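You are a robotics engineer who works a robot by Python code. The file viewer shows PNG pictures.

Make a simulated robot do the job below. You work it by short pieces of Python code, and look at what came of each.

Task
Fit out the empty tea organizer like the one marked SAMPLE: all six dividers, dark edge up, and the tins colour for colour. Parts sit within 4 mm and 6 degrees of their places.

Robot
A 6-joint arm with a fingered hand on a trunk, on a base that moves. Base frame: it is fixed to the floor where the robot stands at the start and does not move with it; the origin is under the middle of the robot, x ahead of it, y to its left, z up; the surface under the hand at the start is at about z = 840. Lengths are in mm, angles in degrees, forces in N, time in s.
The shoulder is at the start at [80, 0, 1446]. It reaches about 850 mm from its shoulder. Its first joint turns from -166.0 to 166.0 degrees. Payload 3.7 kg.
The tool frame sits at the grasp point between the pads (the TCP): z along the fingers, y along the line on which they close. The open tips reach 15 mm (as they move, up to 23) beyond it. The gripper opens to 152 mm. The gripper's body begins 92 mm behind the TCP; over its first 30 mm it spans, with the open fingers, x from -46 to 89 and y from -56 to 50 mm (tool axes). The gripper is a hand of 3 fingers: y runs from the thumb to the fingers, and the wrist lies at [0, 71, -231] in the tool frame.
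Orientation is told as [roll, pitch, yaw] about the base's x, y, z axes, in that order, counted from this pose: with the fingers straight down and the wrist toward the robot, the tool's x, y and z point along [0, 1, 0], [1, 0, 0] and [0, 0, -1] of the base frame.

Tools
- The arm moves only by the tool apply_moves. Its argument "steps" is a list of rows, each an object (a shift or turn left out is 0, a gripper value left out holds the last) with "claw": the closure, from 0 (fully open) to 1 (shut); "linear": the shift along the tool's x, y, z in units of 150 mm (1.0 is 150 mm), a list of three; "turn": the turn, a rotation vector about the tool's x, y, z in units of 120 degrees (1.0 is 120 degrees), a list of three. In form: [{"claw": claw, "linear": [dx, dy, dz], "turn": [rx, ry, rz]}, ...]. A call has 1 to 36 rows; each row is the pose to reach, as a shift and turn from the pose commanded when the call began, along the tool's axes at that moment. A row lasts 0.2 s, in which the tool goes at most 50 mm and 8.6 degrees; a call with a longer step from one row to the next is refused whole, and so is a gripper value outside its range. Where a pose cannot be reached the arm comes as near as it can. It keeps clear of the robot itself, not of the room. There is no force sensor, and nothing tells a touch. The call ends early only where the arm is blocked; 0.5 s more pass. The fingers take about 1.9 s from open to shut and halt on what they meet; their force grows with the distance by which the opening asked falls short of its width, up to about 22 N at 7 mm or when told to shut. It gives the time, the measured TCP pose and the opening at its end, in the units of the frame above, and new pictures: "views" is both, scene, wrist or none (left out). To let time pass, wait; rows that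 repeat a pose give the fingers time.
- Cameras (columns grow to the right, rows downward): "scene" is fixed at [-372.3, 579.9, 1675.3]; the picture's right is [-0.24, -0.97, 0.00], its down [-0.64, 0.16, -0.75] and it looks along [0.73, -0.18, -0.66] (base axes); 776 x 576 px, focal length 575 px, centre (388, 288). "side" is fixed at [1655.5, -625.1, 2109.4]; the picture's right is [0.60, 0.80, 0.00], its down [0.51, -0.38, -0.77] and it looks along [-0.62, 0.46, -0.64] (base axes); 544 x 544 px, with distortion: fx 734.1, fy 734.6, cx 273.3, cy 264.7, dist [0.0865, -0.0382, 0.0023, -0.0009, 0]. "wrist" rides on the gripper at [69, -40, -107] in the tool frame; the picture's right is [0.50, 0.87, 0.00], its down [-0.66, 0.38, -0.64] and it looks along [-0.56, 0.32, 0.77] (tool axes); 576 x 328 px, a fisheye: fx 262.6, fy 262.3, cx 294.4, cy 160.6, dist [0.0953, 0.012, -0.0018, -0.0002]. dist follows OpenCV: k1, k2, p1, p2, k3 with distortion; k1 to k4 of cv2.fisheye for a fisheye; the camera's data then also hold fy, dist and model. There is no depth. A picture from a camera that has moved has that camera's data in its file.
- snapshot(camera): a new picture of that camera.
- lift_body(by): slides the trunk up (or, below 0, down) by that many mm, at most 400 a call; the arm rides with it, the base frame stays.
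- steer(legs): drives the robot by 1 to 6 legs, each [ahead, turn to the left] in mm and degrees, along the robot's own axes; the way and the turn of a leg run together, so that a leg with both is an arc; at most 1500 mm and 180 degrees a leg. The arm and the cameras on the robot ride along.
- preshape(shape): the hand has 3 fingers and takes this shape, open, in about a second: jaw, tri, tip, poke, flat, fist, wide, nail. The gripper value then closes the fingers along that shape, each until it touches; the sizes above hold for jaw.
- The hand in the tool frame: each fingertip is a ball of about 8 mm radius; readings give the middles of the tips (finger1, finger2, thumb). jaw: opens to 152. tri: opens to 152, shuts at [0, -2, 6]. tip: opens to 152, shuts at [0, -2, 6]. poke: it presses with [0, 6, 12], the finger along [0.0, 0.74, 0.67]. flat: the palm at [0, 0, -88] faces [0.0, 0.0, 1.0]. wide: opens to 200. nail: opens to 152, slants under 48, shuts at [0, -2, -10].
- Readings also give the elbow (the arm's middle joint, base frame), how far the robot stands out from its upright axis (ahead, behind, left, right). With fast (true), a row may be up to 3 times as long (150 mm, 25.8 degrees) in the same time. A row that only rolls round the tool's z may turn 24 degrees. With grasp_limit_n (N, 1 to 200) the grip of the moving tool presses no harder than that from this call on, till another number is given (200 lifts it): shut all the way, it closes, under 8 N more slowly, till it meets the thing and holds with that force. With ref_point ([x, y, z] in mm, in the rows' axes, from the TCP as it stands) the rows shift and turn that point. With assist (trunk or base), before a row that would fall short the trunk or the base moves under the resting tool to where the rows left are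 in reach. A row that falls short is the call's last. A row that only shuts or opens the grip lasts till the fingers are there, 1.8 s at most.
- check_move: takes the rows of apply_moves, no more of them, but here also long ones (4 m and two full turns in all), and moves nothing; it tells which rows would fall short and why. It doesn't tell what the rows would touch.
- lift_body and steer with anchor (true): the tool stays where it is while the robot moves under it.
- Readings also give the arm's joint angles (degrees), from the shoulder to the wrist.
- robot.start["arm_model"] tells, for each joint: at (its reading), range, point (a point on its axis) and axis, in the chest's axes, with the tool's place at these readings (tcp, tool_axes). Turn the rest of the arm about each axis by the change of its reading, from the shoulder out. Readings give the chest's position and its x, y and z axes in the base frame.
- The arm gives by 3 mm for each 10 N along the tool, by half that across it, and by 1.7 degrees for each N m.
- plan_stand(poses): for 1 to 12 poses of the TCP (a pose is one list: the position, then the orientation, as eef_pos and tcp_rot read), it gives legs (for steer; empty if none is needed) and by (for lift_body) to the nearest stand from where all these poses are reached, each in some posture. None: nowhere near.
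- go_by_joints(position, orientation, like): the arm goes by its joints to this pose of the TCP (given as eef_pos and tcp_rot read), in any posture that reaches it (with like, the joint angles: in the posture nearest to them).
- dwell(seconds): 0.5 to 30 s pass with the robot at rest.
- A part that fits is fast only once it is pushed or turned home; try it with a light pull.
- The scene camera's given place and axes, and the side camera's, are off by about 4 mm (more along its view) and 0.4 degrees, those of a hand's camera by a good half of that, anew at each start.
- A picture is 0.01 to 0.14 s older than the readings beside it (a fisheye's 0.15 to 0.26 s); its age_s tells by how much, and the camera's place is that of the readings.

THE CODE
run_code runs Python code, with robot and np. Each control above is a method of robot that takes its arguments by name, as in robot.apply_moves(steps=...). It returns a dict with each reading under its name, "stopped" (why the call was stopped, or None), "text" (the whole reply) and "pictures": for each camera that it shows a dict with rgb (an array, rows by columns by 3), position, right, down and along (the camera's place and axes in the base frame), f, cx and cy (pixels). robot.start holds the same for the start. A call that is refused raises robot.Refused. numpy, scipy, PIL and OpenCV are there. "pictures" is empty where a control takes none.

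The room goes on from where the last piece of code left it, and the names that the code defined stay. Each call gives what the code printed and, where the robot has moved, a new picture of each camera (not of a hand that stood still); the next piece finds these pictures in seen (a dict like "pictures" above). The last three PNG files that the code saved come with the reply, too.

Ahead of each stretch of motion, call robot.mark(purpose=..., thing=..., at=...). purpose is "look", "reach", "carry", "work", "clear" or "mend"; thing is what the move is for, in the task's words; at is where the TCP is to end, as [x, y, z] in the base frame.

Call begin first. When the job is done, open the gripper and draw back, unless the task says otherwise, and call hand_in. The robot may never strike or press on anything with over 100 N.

Request:
begin()

```text
The code runs in /workdir/runs/start0.
clock: 0.0
eef_pos: [538.5, -0.1, 923.3]
tcp_rot: [-0.1, 0.0, 0.0]
gripper_width: 151.8
shape: jaw
fingertips: [[73.2, 42.4, 6.5], [-72.9, 42.0, 6.2], [-0.4, -84.1, 5.8]]
joint angles: [0.0, 50.3, 0.0, 24.9, 0.0, -115.2, 0.0]
elbow: [363.6, -2.8, 1253.8]
trunk travel left (down, up): [-806.0, 34.0]
robot x, y, heading: [1.4, -2.4, 0.0]
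stands out: [660.0, 268.0, 304.0, 304.0]
chest position: [0.5, -0.0, 1445.5]
chest axes: [[1.0, 0.0, 0.0], [0.0, 1.0, 0.0], [0.0, 0.0, 1.0]]
at 0 s; pictures: scene, wrist, side
```

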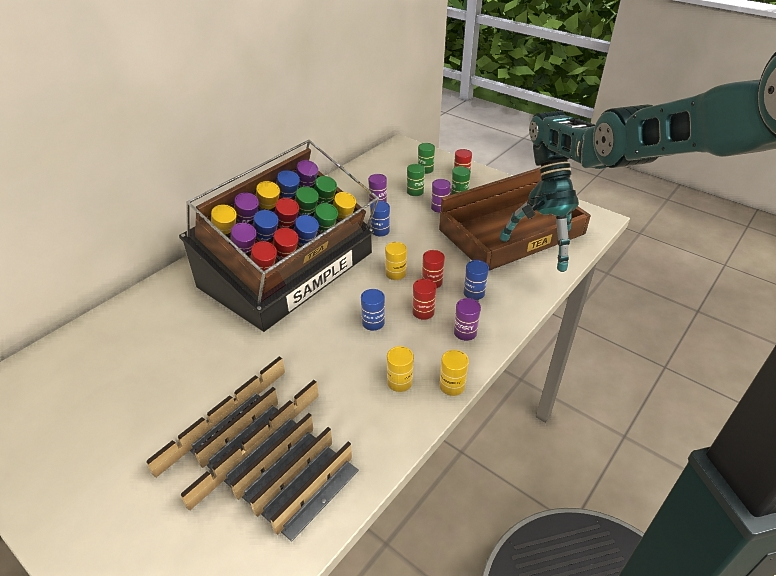

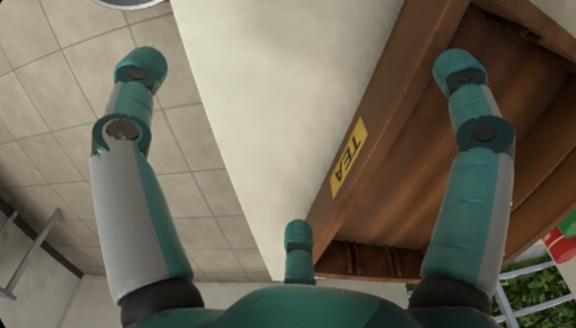

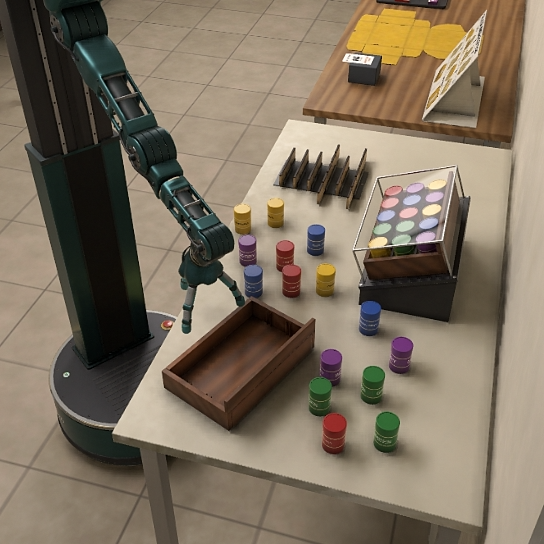

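```python
import json, os
from PIL import Image
s=robot.start
for k,v in s.items():
    if k!='pictures': print(k, v)
for c,p in s['pictures'].items():
    print(c,{k:v for k,v in p.items() if k!='rgb'})
print(os.listdir('.'))
def crop(img,box,sc,name):
    im=Image.fromarray(img).crop(box); im=im.resize((int(im.width*sc),int(im.height*sc)),Image.BICUBIC); im.save(name)
P0=s['pictures']
crop(P0['scene']['rgb'],(170,130,400,340),5,'a.png')
crop(P0['scene']['rgb'],(135,340,375,550),5,'b.png')
crop(P0['scene']['rgb'],(410,130,620,290),5,'c.png')
```

```text
stopped None
text clock: 0.0
eef_pos: [538.5, -0.1, 923.3]
tcp_rot: [-0.1, 0.0, 0.0]
gripper_width: 151.8
shape: jaw
fingertips: [[73.2, 42.4, 6.5], [-72.9, 42.0, 6.2], [-0.4, -84.1, 5.8]]
joint angles: [0.0, 50.3, 0.0, 24.9, 0.0, -115.2, 0.0]
elbow: [363.6, -2.8, 1253.8]
trunk travel left (down, up): [-806.0, 34.0]
robot x, y, heading: [1.4, -2.4, 0.0]
stands out: [660.0, 268.0, 304.0, 304.0]
chest position: [0.5, -0.0, 1445.5]
chest axes: [[1.0, 0.0, 0.0], [0.0, 1.0, 0.0], [0.0, 0.0, 1.0]]
clock 0.0
eef_pos [538.5, -0.1, 923.3]
tcp_rot [-0.1, 0.0, 0.0]
gripper_width 151.8
shape jaw
fingertips [[73.2, 42.4, 6.5], [-72.9, 42.0, 6.2], [-0.4, -84.1, 5.8]]
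joint angles [0.0, 50.3, 0.0, 24.9, 0.0, -115.2, 0.0]
elbow [363.6, -2.8, 1253.8]
trunk travel left (down, up) [-806.0, 34.0]
robot x, y, heading [1.4, -2.4, 0.0]
stands out [660.0, 268.0, 304.0, 304.0]
chest position [0.5, -0.0, 1445.5]
chest axes [[1.0, 0.0, 0.0], [0.0, 1.0, 0.0], [0.0, 0.0, 1.0]]
arm_model {'at': [0.0, 50.26, 0.0, 24.91, 0.0, -115.17, 0.0], 'range': [[-164.0, 164.0], [-66.0, 124.0], [0.0, 0.0], [2.0, 147.0], [-164.0, 164.0], [-115.0, 55.0], [-172.0, 172.0]], 'point': [[79.9, 0.0, 98.3], [79.9, 0.0, 0.1], [158.7, 0.0, -65.4], [364.8, 0.0, -191.2], [436.8, 0.0, -246.5], [608.8, 0.0, -292.1], [563.8, 0.0, -345.7]], 'axis': [[0.0, 0.0, -1.0], [0.0, -1.0, 0.0], [0.0, 0.0, 0.0], [0.0, -1.0, 0.0], [0.9667, 0.0, -0.2559], [0.0, -1.0, 0.0001], [-0.6427, 0.0, -0.7661]], 'slides': [False, False, False, False, False, False, False], 'tcp': [538.1, 0.0, -522.6], 'tool_axes': [[0.0, 1.0, -0.0001], [1.0, 0.0, 0.0001], [0.0001, -0.0001, -1.0]]}
scene {'position': array([-372.3,  579.9, 1675.3]), 'right': array([-0.2404, -0.9707,  0.    ]), 'down': array([-0.6382,  0.1581, -0.7534]), 'along': array([ 0.7313, -0.1812, -0.6575]), 'f': 575.1, 'cx': 388.0, 'cy': 288.0, 'age_s': 0.071}
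wrist {'position': array([ 497.9,   68.2, 1028.6]), 'right': array([8.659e-01, 5.002e-01, 5.000e-04]), 'down': array([ 0.3829, -0.6634,  0.6429]), 'along': array([ 0.3218, -0.5565, -0.766 ]), 'f': 262.6, 'cx': 294.4, 'cy': 160.6, 'fy': 262.3, 'dist': array([ 0.0953,  0.012 , -0.0018, -0.0002]), 'model': 'fisheye', 'age_s': 0.222}
side {'position': array([1655.5, -625.1, 2109.4]), 'right': array([0.5972, 0.8021, 0.    ]), 'down': array([ 0.5134, -0.3823, -0.7683]), 'along': array([-0.6162,  0.4588, -0.6401]), 'f': 734.1, 'cx': 273.3, 'cy': 264.7, 'fy': 734.6, 'dist': array([ 0.0865, -0.0382,  0.0023, -0.0009,  0.    ]), 'model': 'radial', 'age_s': 0.077}
['now.json', '.link', '.new', '.mark', '.shown', 'printed.txt', 'pics']
at 0 s; pictures: a.png, b.png, c.png
```

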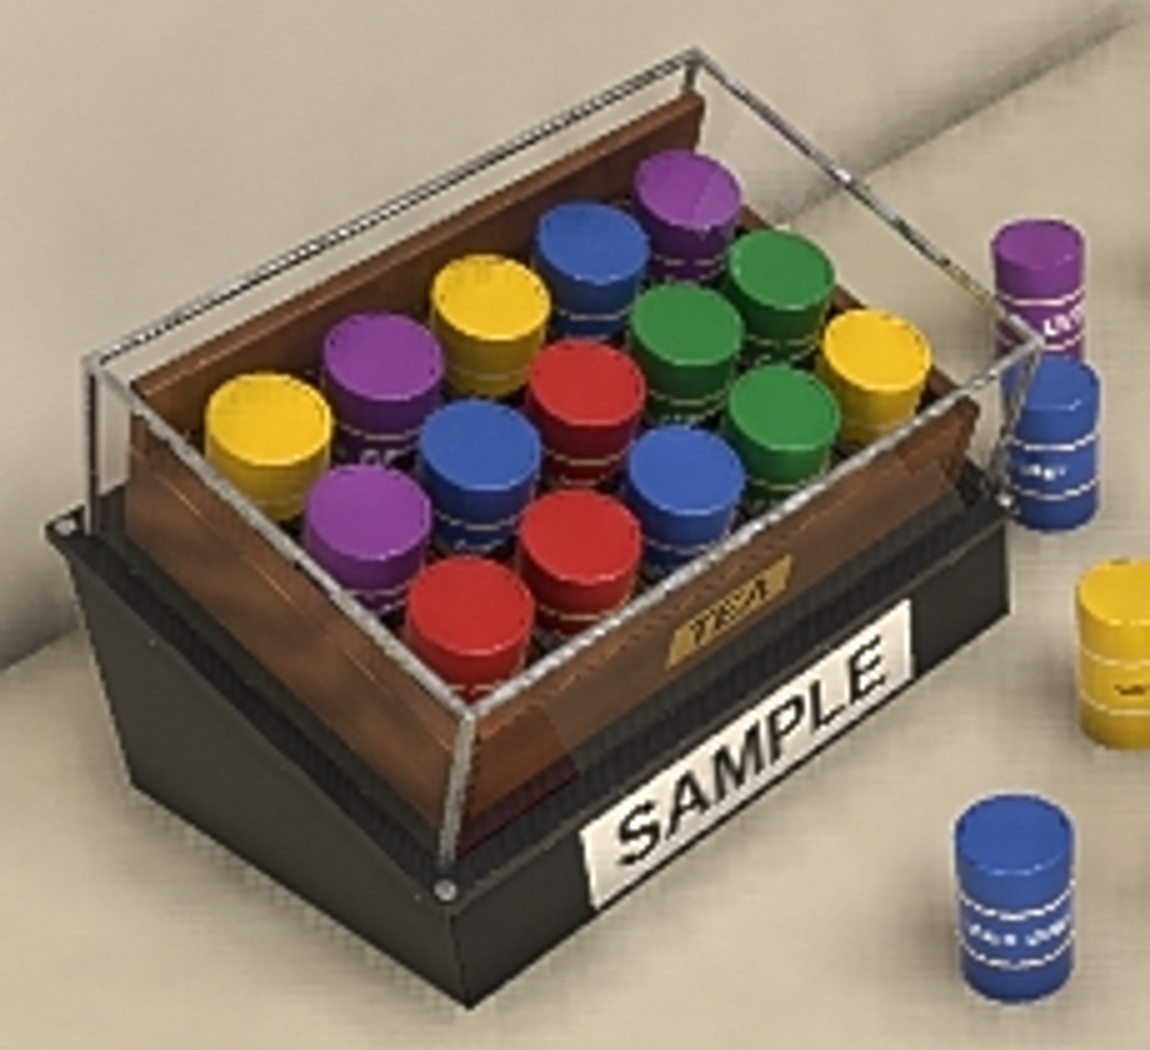

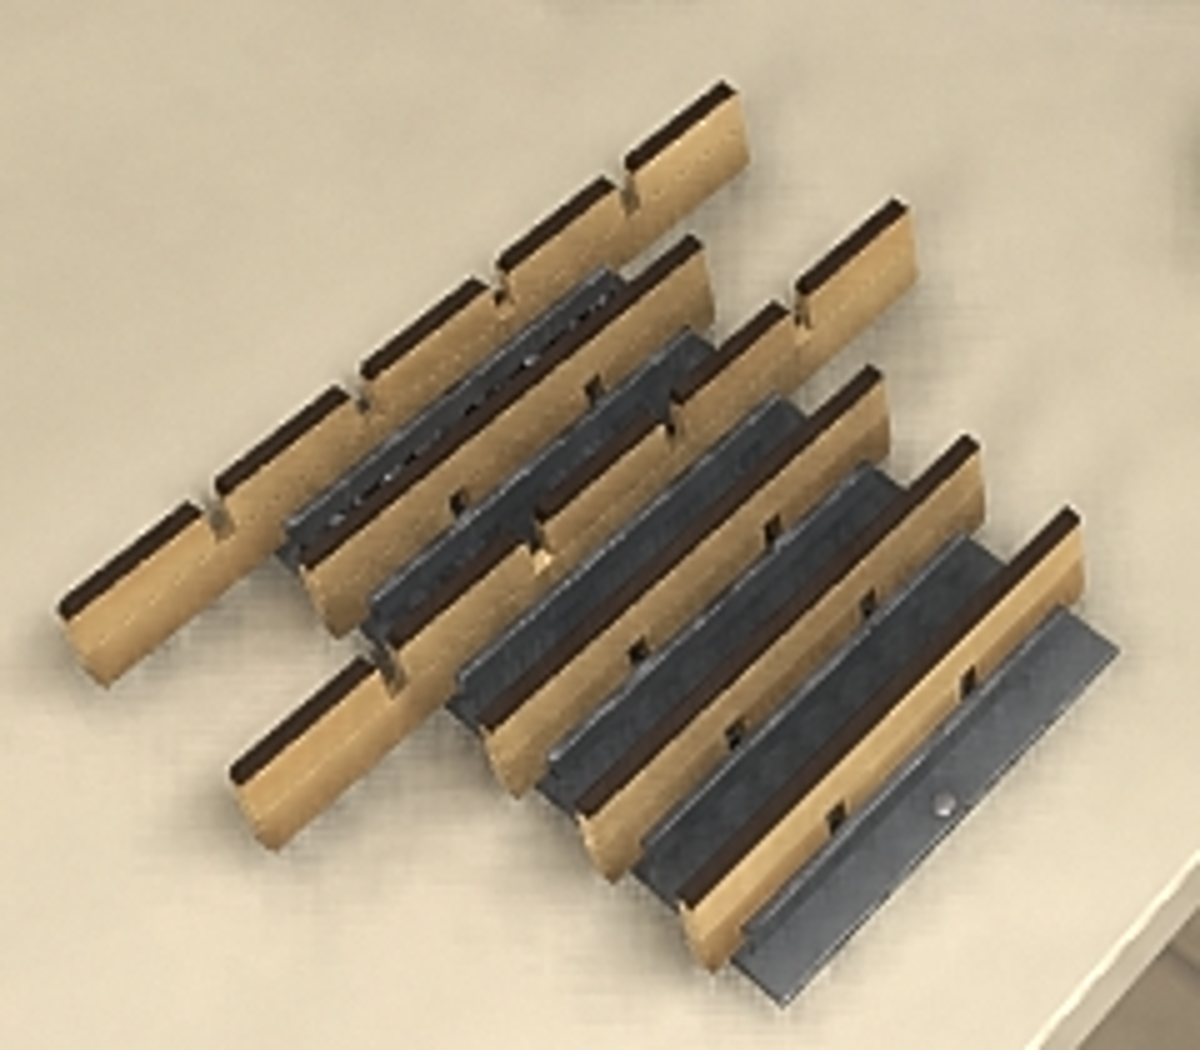

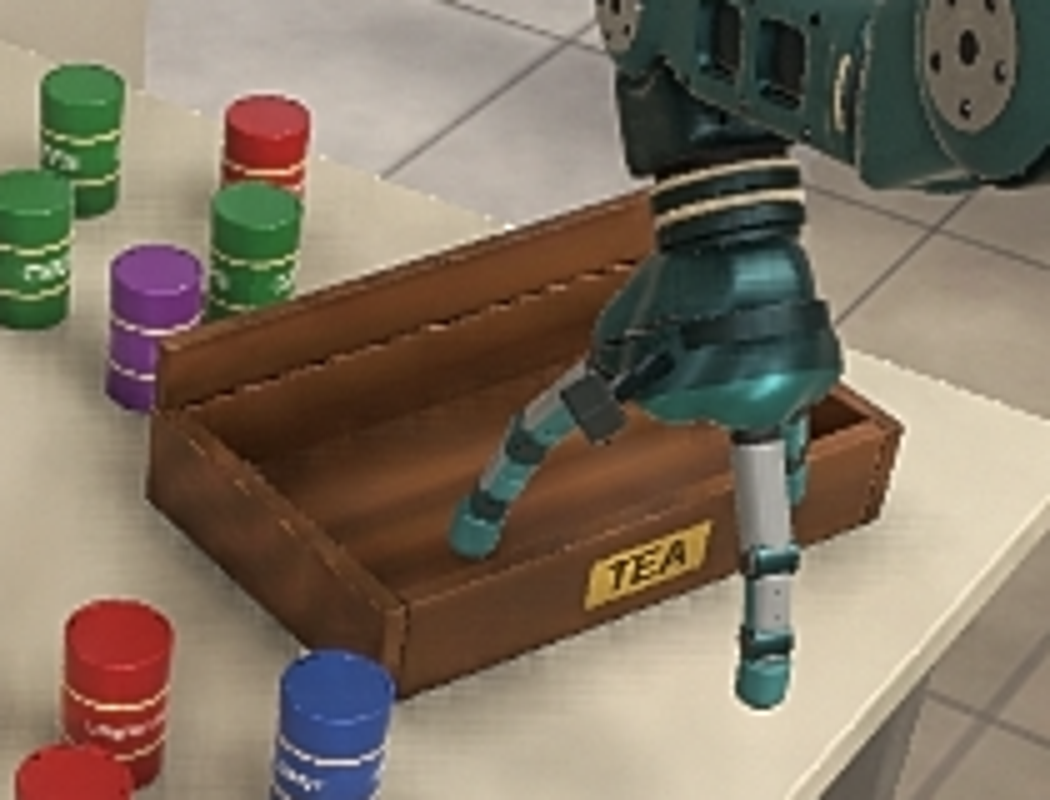

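```python
crop(P0['side']['rgb'],(150,285,330,440),6,'a.png')
crop(P0['side']['rgb'],(260,130,480,330),5,'b.png')
crop(P0['wrist']['rgb'],(270,0,576,328),3.5,'c.png')
print(open('now.json').read()[:600]); print(os.listdir('pics'))
```

```text
{"scene": "pics/001_scene", "wrist": "pics/001_wrist", "side": "pics/001_side"}
['001_scene.png', '000_scene.png', '000_wrist.json', '000_scene.json', '001_wrist.json', '001_side.png', '001_side.json', '001_wrist.png', '000_wrist.png', '000_side.json', '001_scene.json', '000_side.png']
at 0 s; pictures: a.png, b.png, c.png
```

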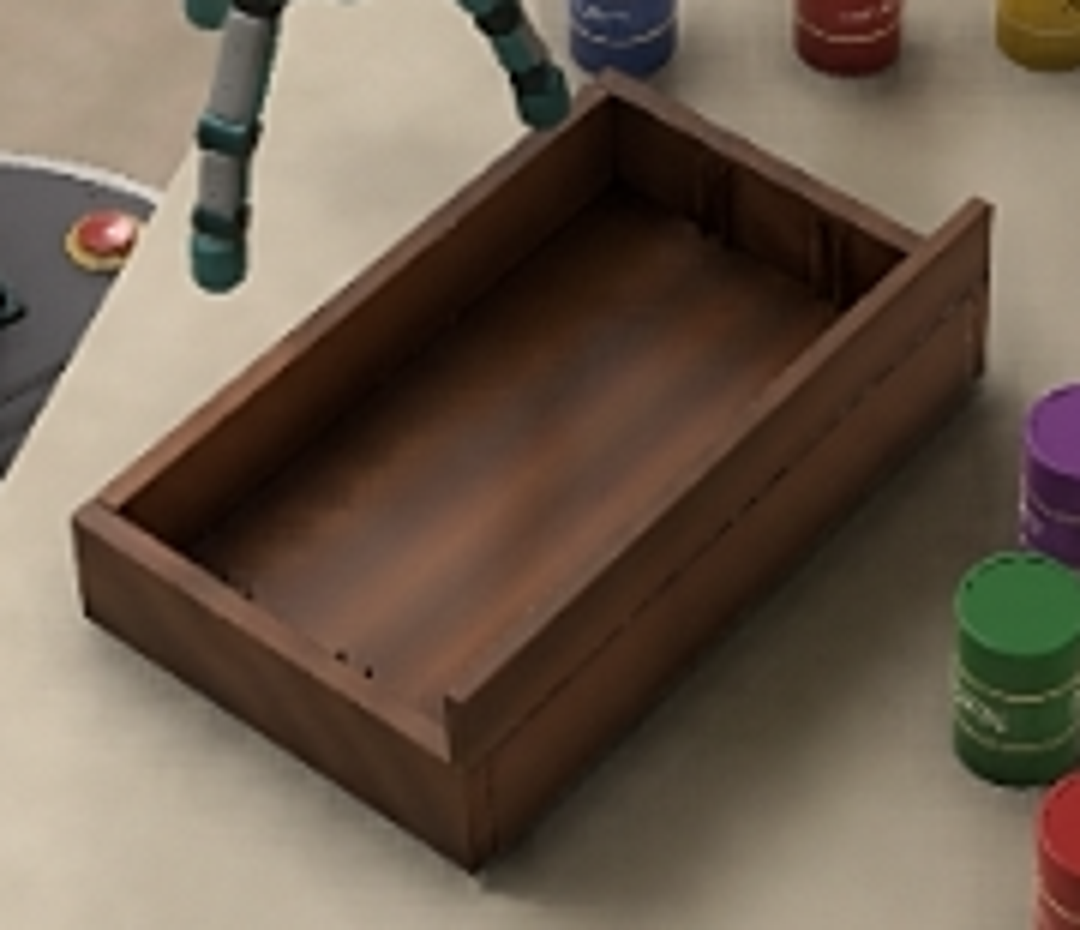

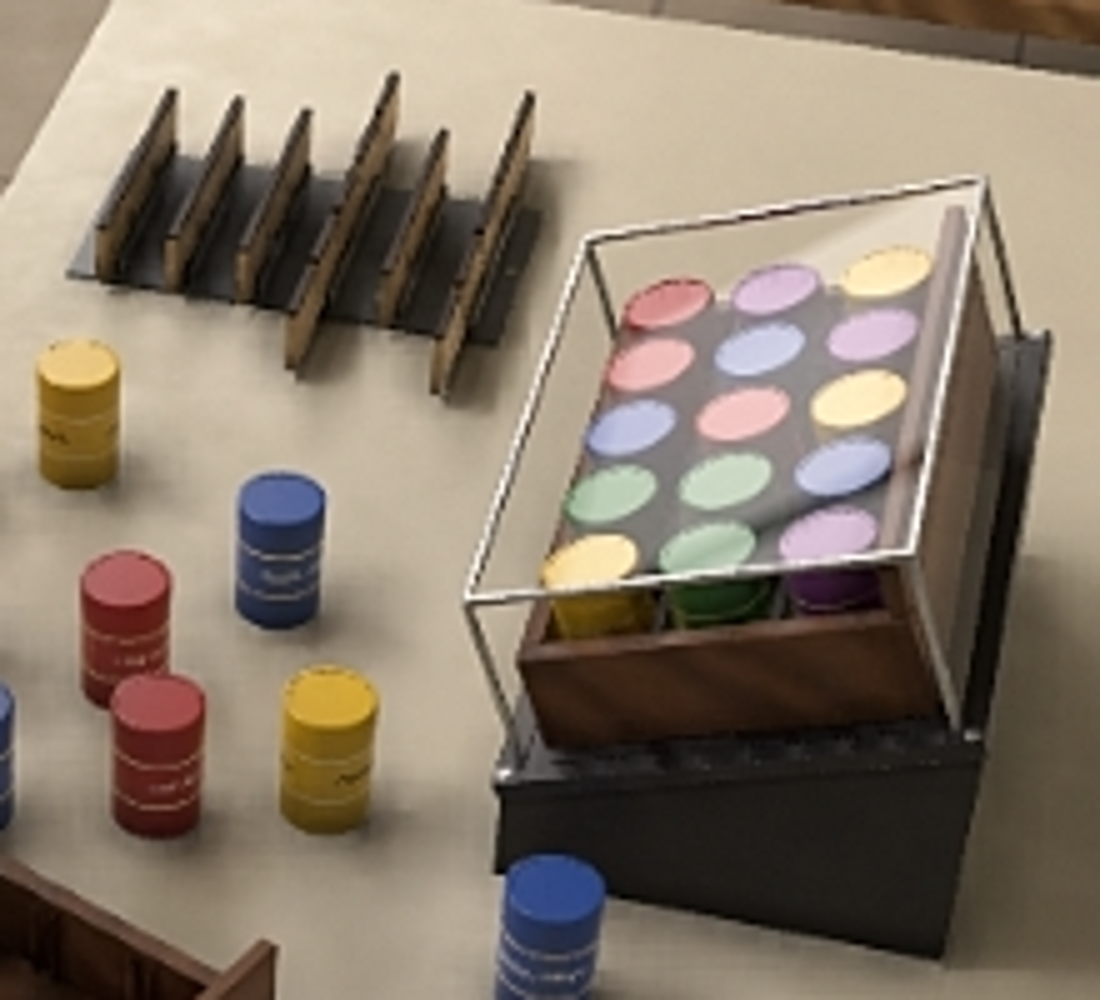

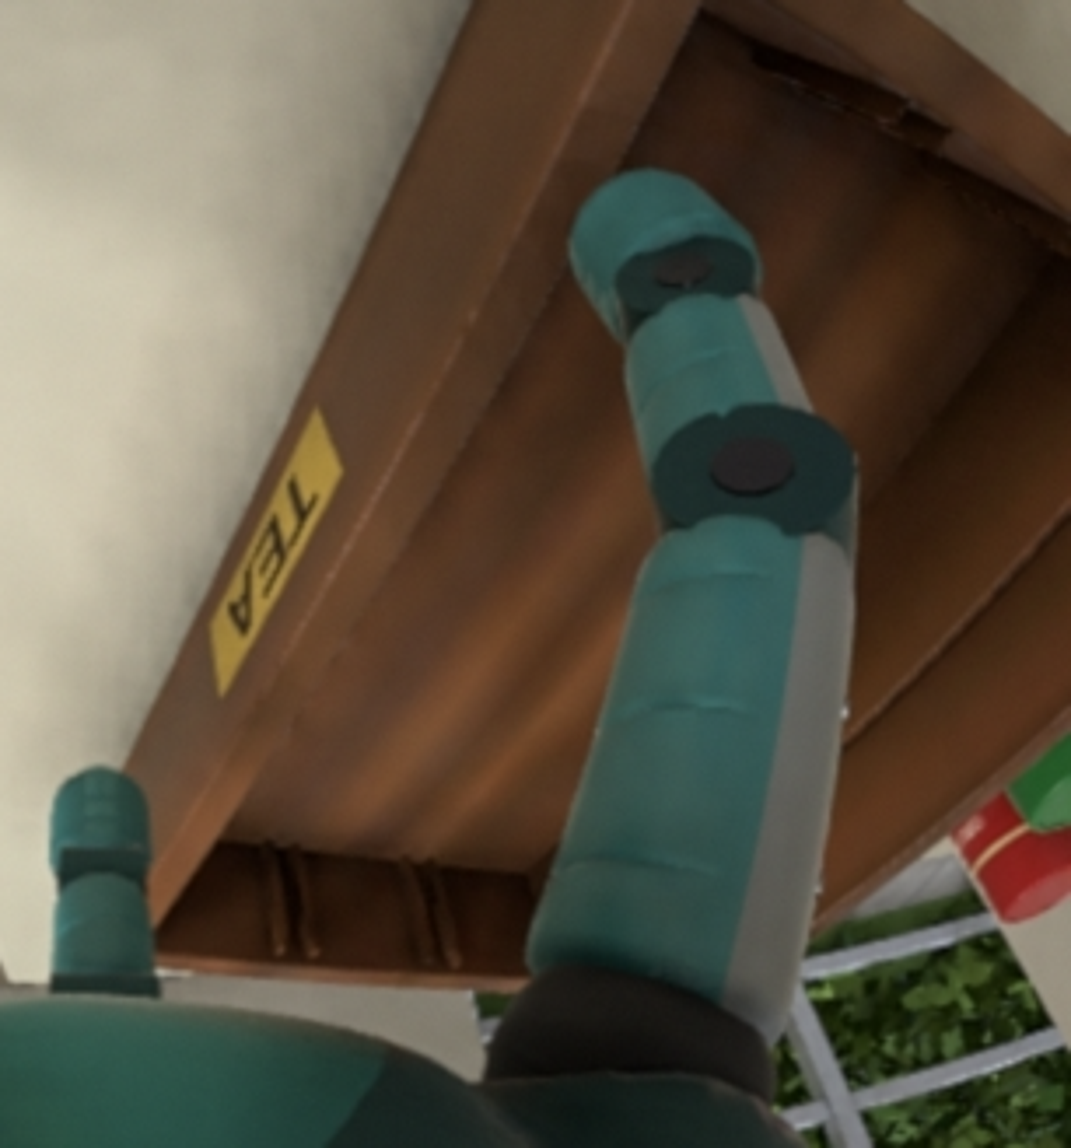

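```python
import cv2
from scipy.spatial.transform import Rotation as Rot
from scipy.optimize import least_squares
from PIL import ImageDraw
def camR(c):
    R=np.array([c['right'],c['down'],c['along']],float)
    U,_,Vt=np.linalg.svd(R); return U@Vt
def proj(c,P):
    P=np.atleast_2d(np.array(P,float)); q=(P-c['position'])@camR(c).T
    fx=c['f']; fy=c.get('fy',fx); m=c.get('model')
    if m=='fisheye':
        r=np.hypot(q[:,0],q[:,1]); th=np.arctan2(r,q[:,2]); k=c['dist']
        td=th*(1+k[0]*th**2+k[1]*th**4+k[2]*th**6+k[3]*th**8)
        x=q[:,0]/np.maximum(r,1e-9)*td; y=q[:,1]/np.maximum(r,1e-9)*td
    else:
        x=q[:,0]/q[:,2]; y=q[:,1]/q[:,2]
        if m=='radial':
            k1,k2,p1,p2,k3=c['dist']; r2=x*x+y*y; g=1+k1*r2+k2*r2**2+k3*r2**3
            x,y=x*g+2*p1*x*y+p2*(r2+2*x*x), y*g+p1*(r2+2*y*y)+2*p2*x*y
    return np.stack([fx*x+c['cx'],fy*y+c['cy']],1)
def ray(c,uv):
    fx=c['f']; fy=c.get('fy',fx); m=c.get('model')
    x=(uv[0]-c['cx'])/fx; y=(uv[1]-c['cy'])/fy
    if m=='fisheye':
        td=np.hypot(x,y); th=td; k=c['dist']
        for i in range(30):
            f=th*(1+k[0]*th**2+k[1]*th**4+k[2]*th**6+k[3]*th**8)-td
            d=1+3*k[0]*th**2+5*k[1]*th**4+7*k[2]*th**6+9*k[3]*th**8
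            th-=f/d
        v=np.array([x/max(td,1e-9)*np.sin(th),y/max(td,1e-9)*np.sin(th),np.cos(th)])
    else:
        if m=='radial':
            k1,k2,p1,p2,k3=c['dist']; x0,y0=x,y
            for i in range(30):
                r2=x*x+y*y; g=1+k1*r2+k2*r2**2+k3*r2**3
                x,y=(x0-2*p1*x*y-p2*(r2+2*x*x))/g,(y0-p1*(r2+2*y*y)-2*p2*x*y)/g
        v=np.array([x,y,1.0])
    v=camR(c).T@v; return v/np.linalg.norm(v)
def onz(c,uv,z):
    d=ray(c,uv); return c['position']+d*(z-c['position'][2])/d[2]
def tri(obs):
    A=np.zeros((3,3)); b=np.zeros(3)
    for c,uv in obs:
        d=ray(c,uv); M=np.eye(3)-np.outer(d,d); A+=M; b+=M@c['position']
    X=np.linalg.solve(A,b)
    return X,[np.round(proj(c,X)[0]-uv,1) for c,uv in obs]
def cp(box,sc,x,y): return np.array([box[0]+x/sc-0.5,box[1]+y/sc-0.5])
np.set_printoptions(precision=1,suppress=True,linewidth=160)
SC,SD,W0=P0['scene'],P0['side'],P0['wrist']
bs=((410,130),5); bd=((150,285),6); bw=((270,0),3.5)
for n,a,b in [('FL top',(402,605),(608,70)),('FR top',(904,428),(74,515)),('BL lid top back',(160,340),(993,205)),('BL bottom',(147,495),(984,378)),('FR bot',(880,517),(86,615))]:
    print(n,tri([(SC,cp(*bs,*a)),(SD,cp(*bd,*b))]))
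# fingertips
R0=np.array([[0,1,0],[1,0,0],[0,0,-1.]]).T
for f in s['fingertips']:
    X=np.array(s['eef_pos'])+R0@np.array(f); print(X,proj(SC,X),proj(SD,X),proj(W0,X))
print(cp(*bs,473,535),cp(*bs,762,686),cp(*bd,543,105),cp(*bd,218,267))
```

```text
FL top (array([556.4, 121.1, 903.2]), [array([-1.4, -0.3]), array([-1.2,  0.2])])
FR top (array([ 633.3, -169. ,  898.9]), [array([-0.3, -0. ]), array([-0.4, -0. ])])
BL lid top back (array([738. , 175.1, 936.8]), [array([-0.7, -0.2]), array([-0.7,  0.2])])
BL bottom (array([740.1, 174.3, 844.9]), [array([-0.2, -0.1]), array([-0.3,  0.1])])
FR bot (array([ 634.2, -170.1,  845.7]), [array([-0.3, -0. ]), array([-0.3, -0. ])])
[580.9  73.1 916.8] [[505.3 235.7]] [[238.9 305.8]] [[452.   68.8]]
[580.5 -73.  917.1] [[565.2 226.7]] [[186.  331.9]] [[295.5 233.1]]
[454.4  -0.5 917.5] [[561.6 264.9]] [[184.4 289.5]] [[140.3  69.9]]
[504.1 236.5] [561.9 266.7] [240. 302.] [185.8 329. ]
at 0 s; pictures: none, as the robot has not moved
```

```python
crop(SC['rgb'],(350,230,510,400),6,'a.png')
crop(SC['rgb'],(355,130,495,245),7,'b.png')
crop(SD['rgb'],(220,190,430,460),4,'c.png')
```

```text
at 0 s; pictures: a.png, b.png, c.png
```

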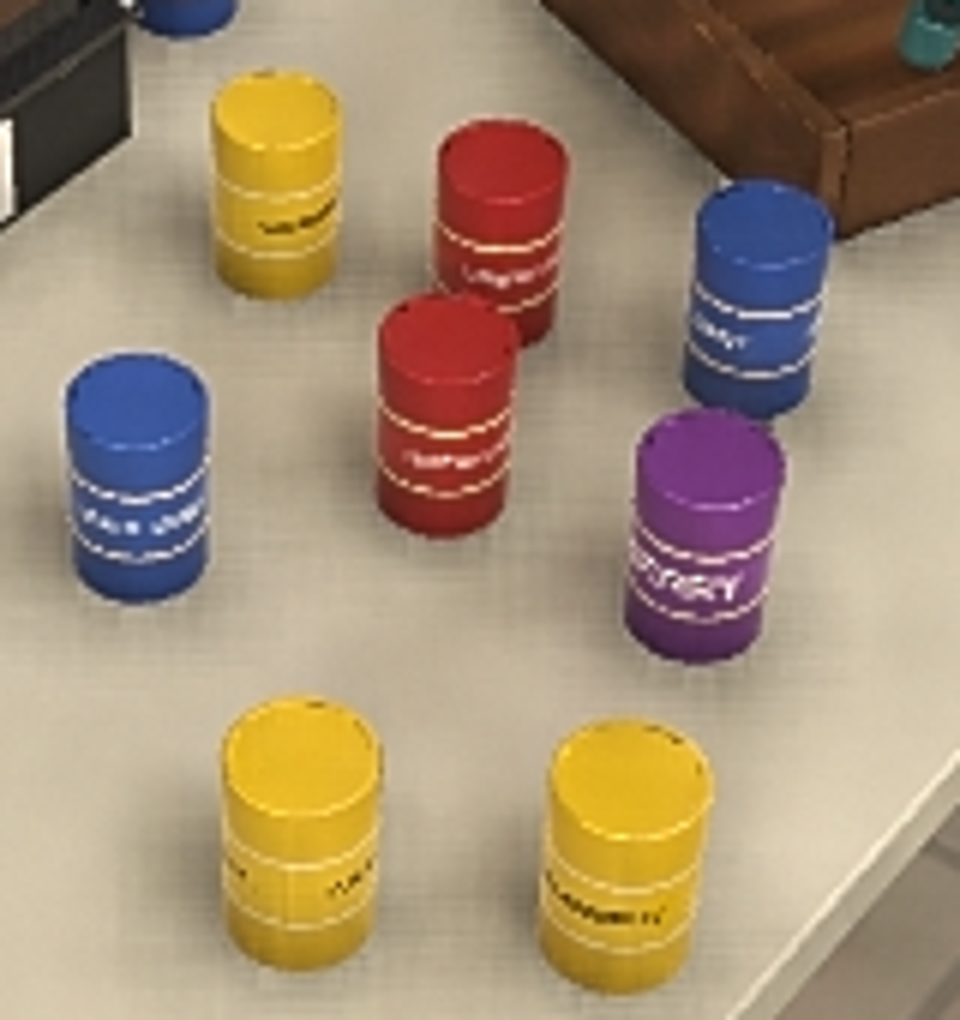

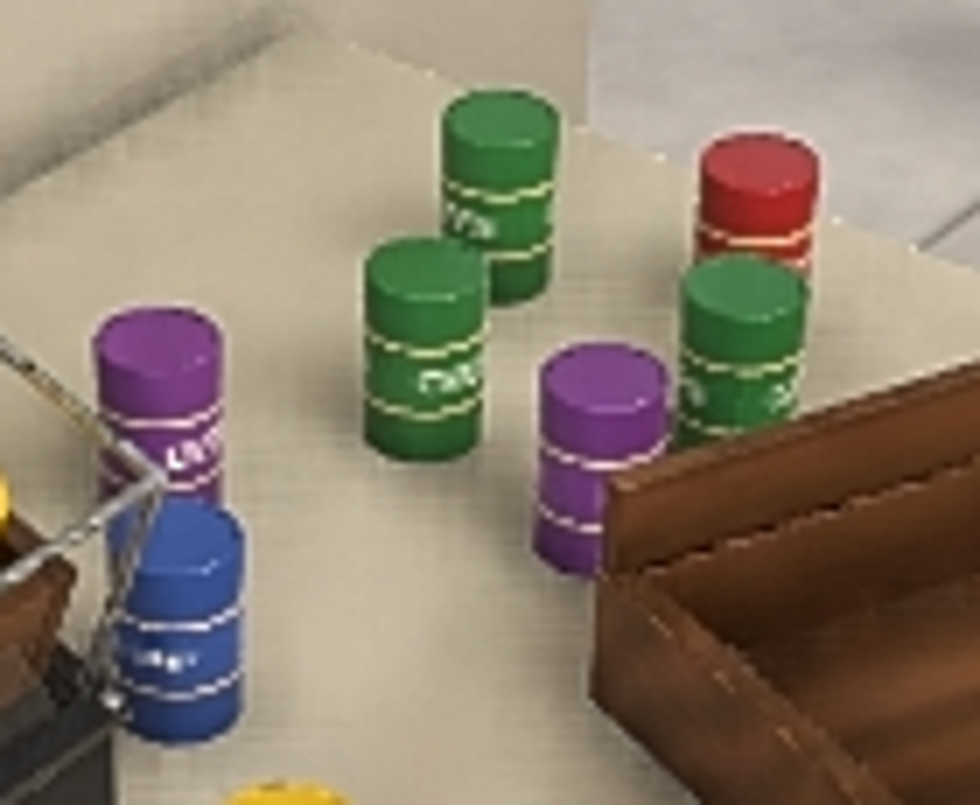

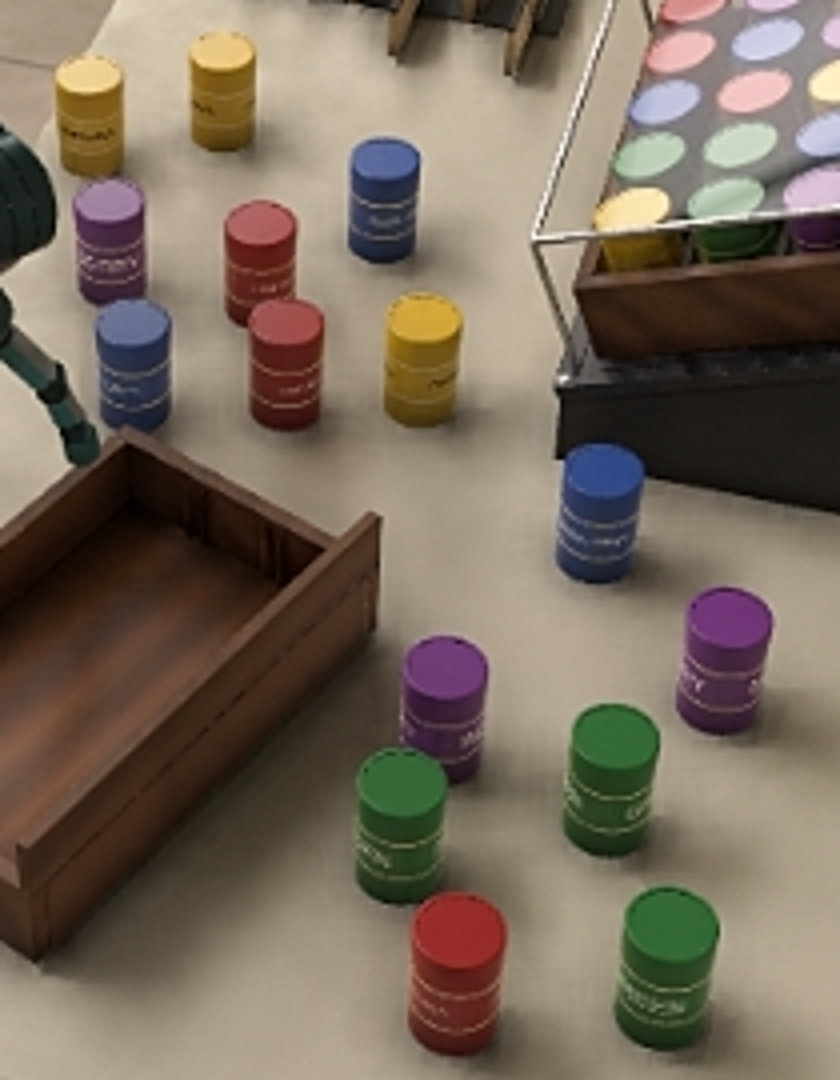

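```python
A=((350,230),6);B=((355,130),7);C=((220,190),4)
tobs={'Y1':(cp(*A,631,777),cp(*C,90,76)),'Y2':(cp(*A,302,755),cp(*C,223,52)),'P1':(cp(*A,712,458),cp(*C,110,201)),
'B1':(cp(*A,137,400),cp(*C,385,159)),'R1':(cp(*A,448,338),cp(*C,261,222)),'B2':(cp(*A,765,224),cp(*C,134,321)),
'R2':(cp(*A,504,160),cp(*C,287,320)),'Y3':(cp(*A,276,110),cp(*C,424,316)),'B3':(cp(*B,176,535),cp(*C,603,470)),
'P2':(cp(*B,158,343),cp(*C,729,616)),'P3':(cp(*B,605,379),cp(*C,446,665)),'G1':(cp(*B,425,270),cp(*C,615,735)),
'G2':(cp(*B,744,289),cp(*C,402,781)),'G3':(cp(*B,500,120),cp(*C,671,923)),'R3':(cp(*B,760,164),cp(*C,460,929))}
for k,(a,b) in tobs.items():
    X,r=tri([(SC,a),(SD,b)]); print(k,X,r)
D=((135,340),5);E=((260,130),5)
dobs={'L1a':(cp(*D,62,613),cp(*E,530,93)),'L1b':(cp(*D,729,86),cp(*E,438,362)),
'S1a':(cp(*D,304,567),cp(*E,443,131)),'S1b':(cp(*D,697,240),cp(*E,386,274)),
'L2a':(cp(*D,235,779),cp(*E,394,73)),'L2b':(cp(*D,901,203),cp(*E,292,316)),
'S2a':(cp(*D,486,728),cp(*E,308,110)),'S2b':(cp(*D,876,369),cp(*E,243,254)),
'S3a':(cp(*D,582,812),cp(*E,239,97)),'S3b':(cp(*D,972,438),cp(*E,172,240)),
'S4a':(cp(*D,686,904),cp(*E,173,89)),'S4b':(cp(*D,1075,511),cp(*E,102,229))}
DX={}
for k,(a,b) in dobs.items():
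    X,r=tri([(SC,a),(SD,b)]); DX[k]=X; print(k,X,r)
for k in ['L1','S1','L2','S2','S3','S4']:
    d=DX[k+'b']-DX[k+'a']; print(k,np.linalg.norm(d),np.degrees(np.arctan2(d[1],d[0])),(DX[k+'b']+DX[k+'a'])/2)
print('table',tri([(SC,np.array([629,217])),(SD,np.array([113,433]))]),onz(SC,(324,575),843),onz(SD,(289,120),843),onz(SD,(483,530),843))
print('L1 bottom',onz(SC,cp(*D,105,687),843))
```

```text
Y1 [259.  304.2 917.6] [array([-0.7, -0.2]), array([-0.5,  0.1])]
Y2 [291.  395.7 917.5] [array([-0.9, -0.3]), array([-0.6,  0.1])]
P1 [383.2 234.  917.3] [array([-0.6, -0.2]), array([-0.4,  0.1])]
B1 [456.1 408.3 917.1] [array([-0.8, -0.3]), array([-0.6,  0.2])]
R1 [460.7 300.  917.3] [array([-0.7, -0.2]), array([-0.6,  0.1])]
B2 [492.5 175.2 917.2] [array([-0.7, -0.2]), array([-0.6,  0.1])]
R2 [549.3 252.8 917.1] [array([-0.7, -0.2]), array([-0.6,  0.2])]
Y3 [597.8 324.4 917. ] [array([-0.7, -0.3]), array([-0.6,  0.2])]
B3 [769.3 319.4 916.1] [array([-0.6, -0.3]), array([-0.7,  0.3])]
P2 [898.6 295.8 914.5] [array([-0.7, -0.3]), array([-0.8,  0.3])]
P3 [833.1 144.3 915.1] [array([-0.5, -0.2]), array([-0.6,  0.2])]
G1 [925.9 185.2 914.4] [array([-0.4, -0.2]), array([-0.5,  0.2])]
G2 [882.7  72.9 914.5] [array([-0.3, -0.1]), array([-0.3,  0.1])]
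G3 [1034.7  122.8  914. ] [array([-0.3, -0.1]), array([-0.5,  0.2])]
R3 [974.5  34.4 914.3] [array([-0.4, -0.1]), array([-0.6,  0.1])]
L1a [194.8 825.  892.7] [array([-2.1, -1. ]), array([-1. ,  0.6])]
L1b [371.6 599.9 880.3] [array([0.4, 0.2]), array([ 0.3, -0.1])]
S1a [194.3 752.7 891.4] [array([-1.8, -0.8]), array([-0.9,  0.5])]
S1b [295.1 620.6 890.9] [array([-1.3, -0.6]), array([-0.8,  0.3])]
L2a [124.4 771.7 893.3] [array([-2.1, -0.9]), array([-0.9,  0.5])]
L2b [294.8 549.1 890.1] [array([-1. , -0.4]), array([-0.6,  0.2])]
S2a [124.3 700.  891.9] [array([-2.1, -0.9]), array([-1. ,  0.5])]
S2b [226.2 567.5 890.1] [array([-1. , -0.4]), array([-0.6,  0.2])]
S3a [ 88.6 673.2 894.3] [array([-1.8, -0.7]), array([-0.8,  0.3])]
S3b [190.3 541.2 891.7] [array([-1.1, -0.4]), array([-0.6,  0.2])]
S4a [ 54.1 646.7 893.1] [array([-1.9, -0.8]), array([-0.9,  0.3])]
S4b [155.3 514.3 891.7] [array([-1.3, -0.5]), array([-0.7,  0.2])]
L1 286.4378079704235 -51.85786159345427 [283.2 712.4 886.5]
S1 166.22169092583755 -52.64112288859921 [244.7 686.6 891.1]
L2 280.33497667637795 -52.56368576438151 [209.6 660.4 891.7]
S2 167.1124075034516 -52.46080976009701 [175.3 633.7 891. ]
S3 166.69853329917342 -52.38641037950829 [139.5 607.2 893. ]
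S4 166.69842195574182 -52.609480979350295 [104.7 580.5 892.4]
table (array([ 675.6, -316.3,  841.6]), [array([-0.4, -0. ]), array([-0.4, -0. ])]) [-18.3 584.5 843. ] [-168.5  802.   843. ] [1285.8  136.3  843. ]
L1 bottom [196.9 821.9 843. ]
at 0 s; pictures: none, as the robot has not moved
```

```python
AM=s['arm_model']; JI=[0,1,3,4,5,6]
q_at=np.array(AM['at'])[JI]; JR=np.array(AM['range'])[JI]; JP=np.array(AM['point'])[JI]; JA=np.array(AM['axis'])[JI]; JA/=np.linalg.norm(JA,axis=1)[:,None]
T_tcp=np.array(AM['tcp'])
def Rz(a): return Rot.from_euler('z',a,degrees=True).as_matrix()
def Rrpy(rpy): return Rot.from_euler('xyz',rpy,degrees=True).as_matrix()@R0
def rpyR(R): return Rot.from_matrix(R@R0.T).as_euler('xyz',degrees=True)
def fk(q):
    R=np.eye(3); t=np.zeros(3)
    for i in range(6):
        Ri=Rot.from_rotvec(JA[i]*np.radians(q[i]-q_at[i])).as_matrix()
        t=t+R@(JP[i]-Ri@JP[i]); R=R@Ri
    return R@T_tcp+t,R@R0
SH=JP[1]; EL=JP[2]; WR=JP[4]
L1_=np.linalg.norm(EL-SH); L2_=np.linalg.norm(WR-EL); WT=R0.T@(WR-T_tcp)
a1_0=np.degrees(np.arctan2((EL-SH)[2],(EL-SH)[0])); a2_0=np.degrees(np.arctan2((WR-EL)[2],(WR-EL)[0]))
print(L1_,L2_,WT,a1_0,a2_0)
def wrap(a): return (a+180)%360-180
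def ik(p,R,stand):
    # stand=(x,y,heading,chest z); returns list of solutions
    Rb=Rz(stand[2]); pc=Rb.T@(np.array(p)-np.array([stand[0],stand[1],stand[3]])); Rc=Rb.T@R
    w=pc+Rc@WT-SH; az=np.degrees(np.arctan2(w[1],w[0])); r=np.hypot(w[0],w[1]); d=np.hypot(r,w[2])
    c=(d*d-L1_**2-L2_**2)/(2*L1_*L2_)
    if abs(c)>1: return []
    e=np.degrees(np.arccos(c))
    a1=np.degrees(np.arctan2(w[2],r)-np.arctan2(L2_*np.sin(np.radians(e)),L1_+L2_*np.cos(np.radians(e))))
    q1=-az; q2=q_at[1]+a1-a1_0; q3=q_at[2]+e-(a2_0-a1_0)
    _,Rr=fk([q1,q2,q3,0,0,0]); 
    R3=Rot.from_rotvec(JA[0]*np.radians(q1)).as_matrix()@Rot.from_rotvec(JA[1]*np.radians(q2-q_at[1]+q3-q_at[2])).as_matrix()
    x=R3@JA[3]; y=R3@JA[4]; y=y-x*(x@y); y/=np.linalg.norm(y); F=np.array([x,y,np.cross(x,y)]).T
    M=F.T@Rc@Rr.T@F
    a,b,c=Rot.from_matrix(M).as_euler('XYX',degrees=True)
    return [np.array([q1,q2,q3,wrap(a+180),-b,wrap(c+180)]),np.array([q1,q2,q3,a,b,c])]
def margin(q): return np.min(np.minimum(q-JR[:,0],JR[:,1]-q))
for q in ik(s['eef_pos'],Rrpy(s['tcp_rot']),(0,0,0,1445.5)): print(q,fk(q)[0])
for z in [1445,1300,1200]:
  for yaw in range(0,181,30):
    so=ik([540,0,920],Rrpy([0,0,yaw]),(0,0,0,z)); print(z,yaw,so[0] if so else None)
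print(robot.plan_stand(poses=[[283,712,885,0,0,-142.5],[690,0,885,0,0,-165]]))
print(robot.plan_stand(poses=[[283,712,885,0,0,37.5],[690,0,885,0,0,15]]))
```

```text
343.1671604335123 264.03940993722887 [   0.    70.7 -230.5] -33.87992595659359 -22.466297603748963
[  -0.    50.4   24.6   -0.1 -115.     0.1] [ 538.5   -0.1 -522.2]
[  -0.    50.4   24.6  179.9  115.  -179.9] [ 538.6   -0.1 -522.1]
1445 0 [  -0.    54.1   15.9    0.  -110.     0. ]
1445 30 [  -3.9   46.9   31.5  -18.1 -114.3  -28.2]
1445 60 [  -7.    38.5   48.5  -33.1 -110.2  -58.1]
1445 90 [ -8.7  30.2  63.7 -40.  -98.6 -85.8]
1445 120 [  -8.2   22.9   76.1  -36.9  -83.3 -112.6]
1445 150 [  -5.1   17.7   84.3  -23.3  -69.2 -143. ]
1445 180 [  -0.    15.8   87.2    0.   -62.9 -180. ]
1300 0 [  -0.    46.9   63.4   -0.  -150.3   -0. ]
1300 30 [  -3.9   45.2   66.9  -29.9 -145.4  -45.9]
1300 60 [  -7.    40.8   75.8  -45.1 -133.6  -80.1]
1300 90 [  -8.7   35.1   87.   -46.8 -119.3 -106.2]
1300 120 [  -8.2   29.6   97.5  -38.3 -105.8 -129.7]
1300 150 [  -5.1   25.5  105.   -21.8  -95.6 -154. ]
1300 180 [  -0.    24.   107.8    0.   -91.7 -180. ]
1200 0 [  -0.    54.    71.2   -0.  -165.3   -0. ]
1200 30 [  -3.9   52.6   74.4  -47.1 -157.3  -65.3]
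1200 60 [  -7.    49.    82.7  -58.5 -143.   -98. ]
1200 90 [  -8.7   44.3   93.4  -55.1 -129.3 -120.9]
1200 120 [  -8.2   39.9  103.8  -42.7 -118.4 -141.3]
1200 150 [  -5.1   36.7  111.3  -23.4 -111.8 -160.9]
1200 180 [  -0.    35.5  114.1    0.  -109.6 -180. ]
{'stopped': None, 'text': 'legs: [[0.0, 56.3], [270.4, 0.0], [0.0, -56.3]]\nby: -200.0', 'legs': [[0.0, 56.3], [270.4, 0.0], [0.0, -56.3]], 'by': -200.0, 'pictures': {}}
{'stopped': None, 'text': 'legs: None\nby: None', 'legs': None, 'by': None, 'pictures': {}}
at 0 s; pictures: scene, wrist, side
```

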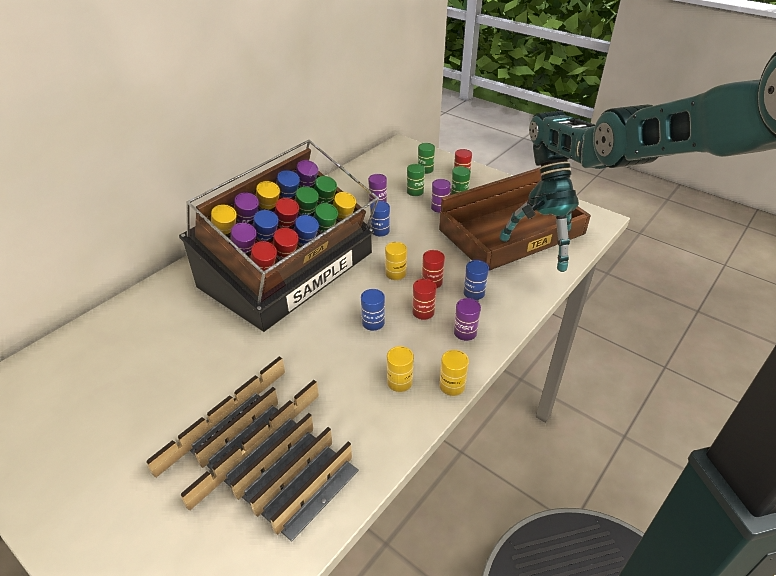

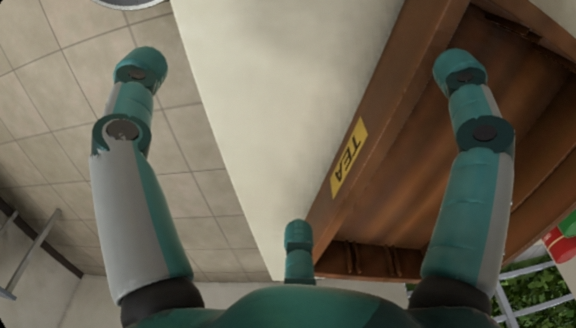

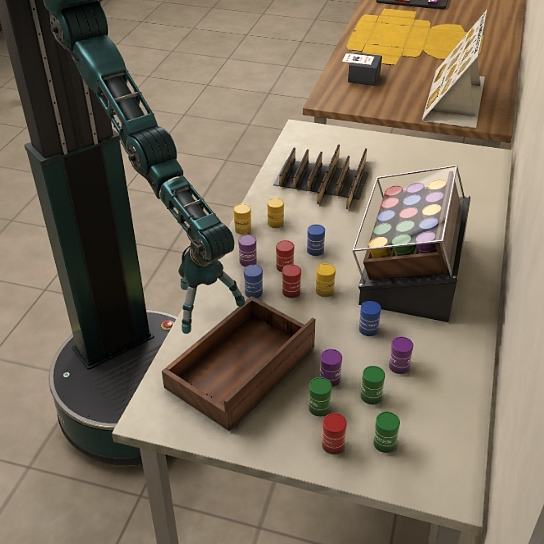

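```python
crop(SD['rgb'],(0,0,250,480),2.4,'a.png')
crop(SC['rgb'],(470,300,776,576),3.5,'b.png')
```

```text
at 0 s; pictures: a.png, b.png
```

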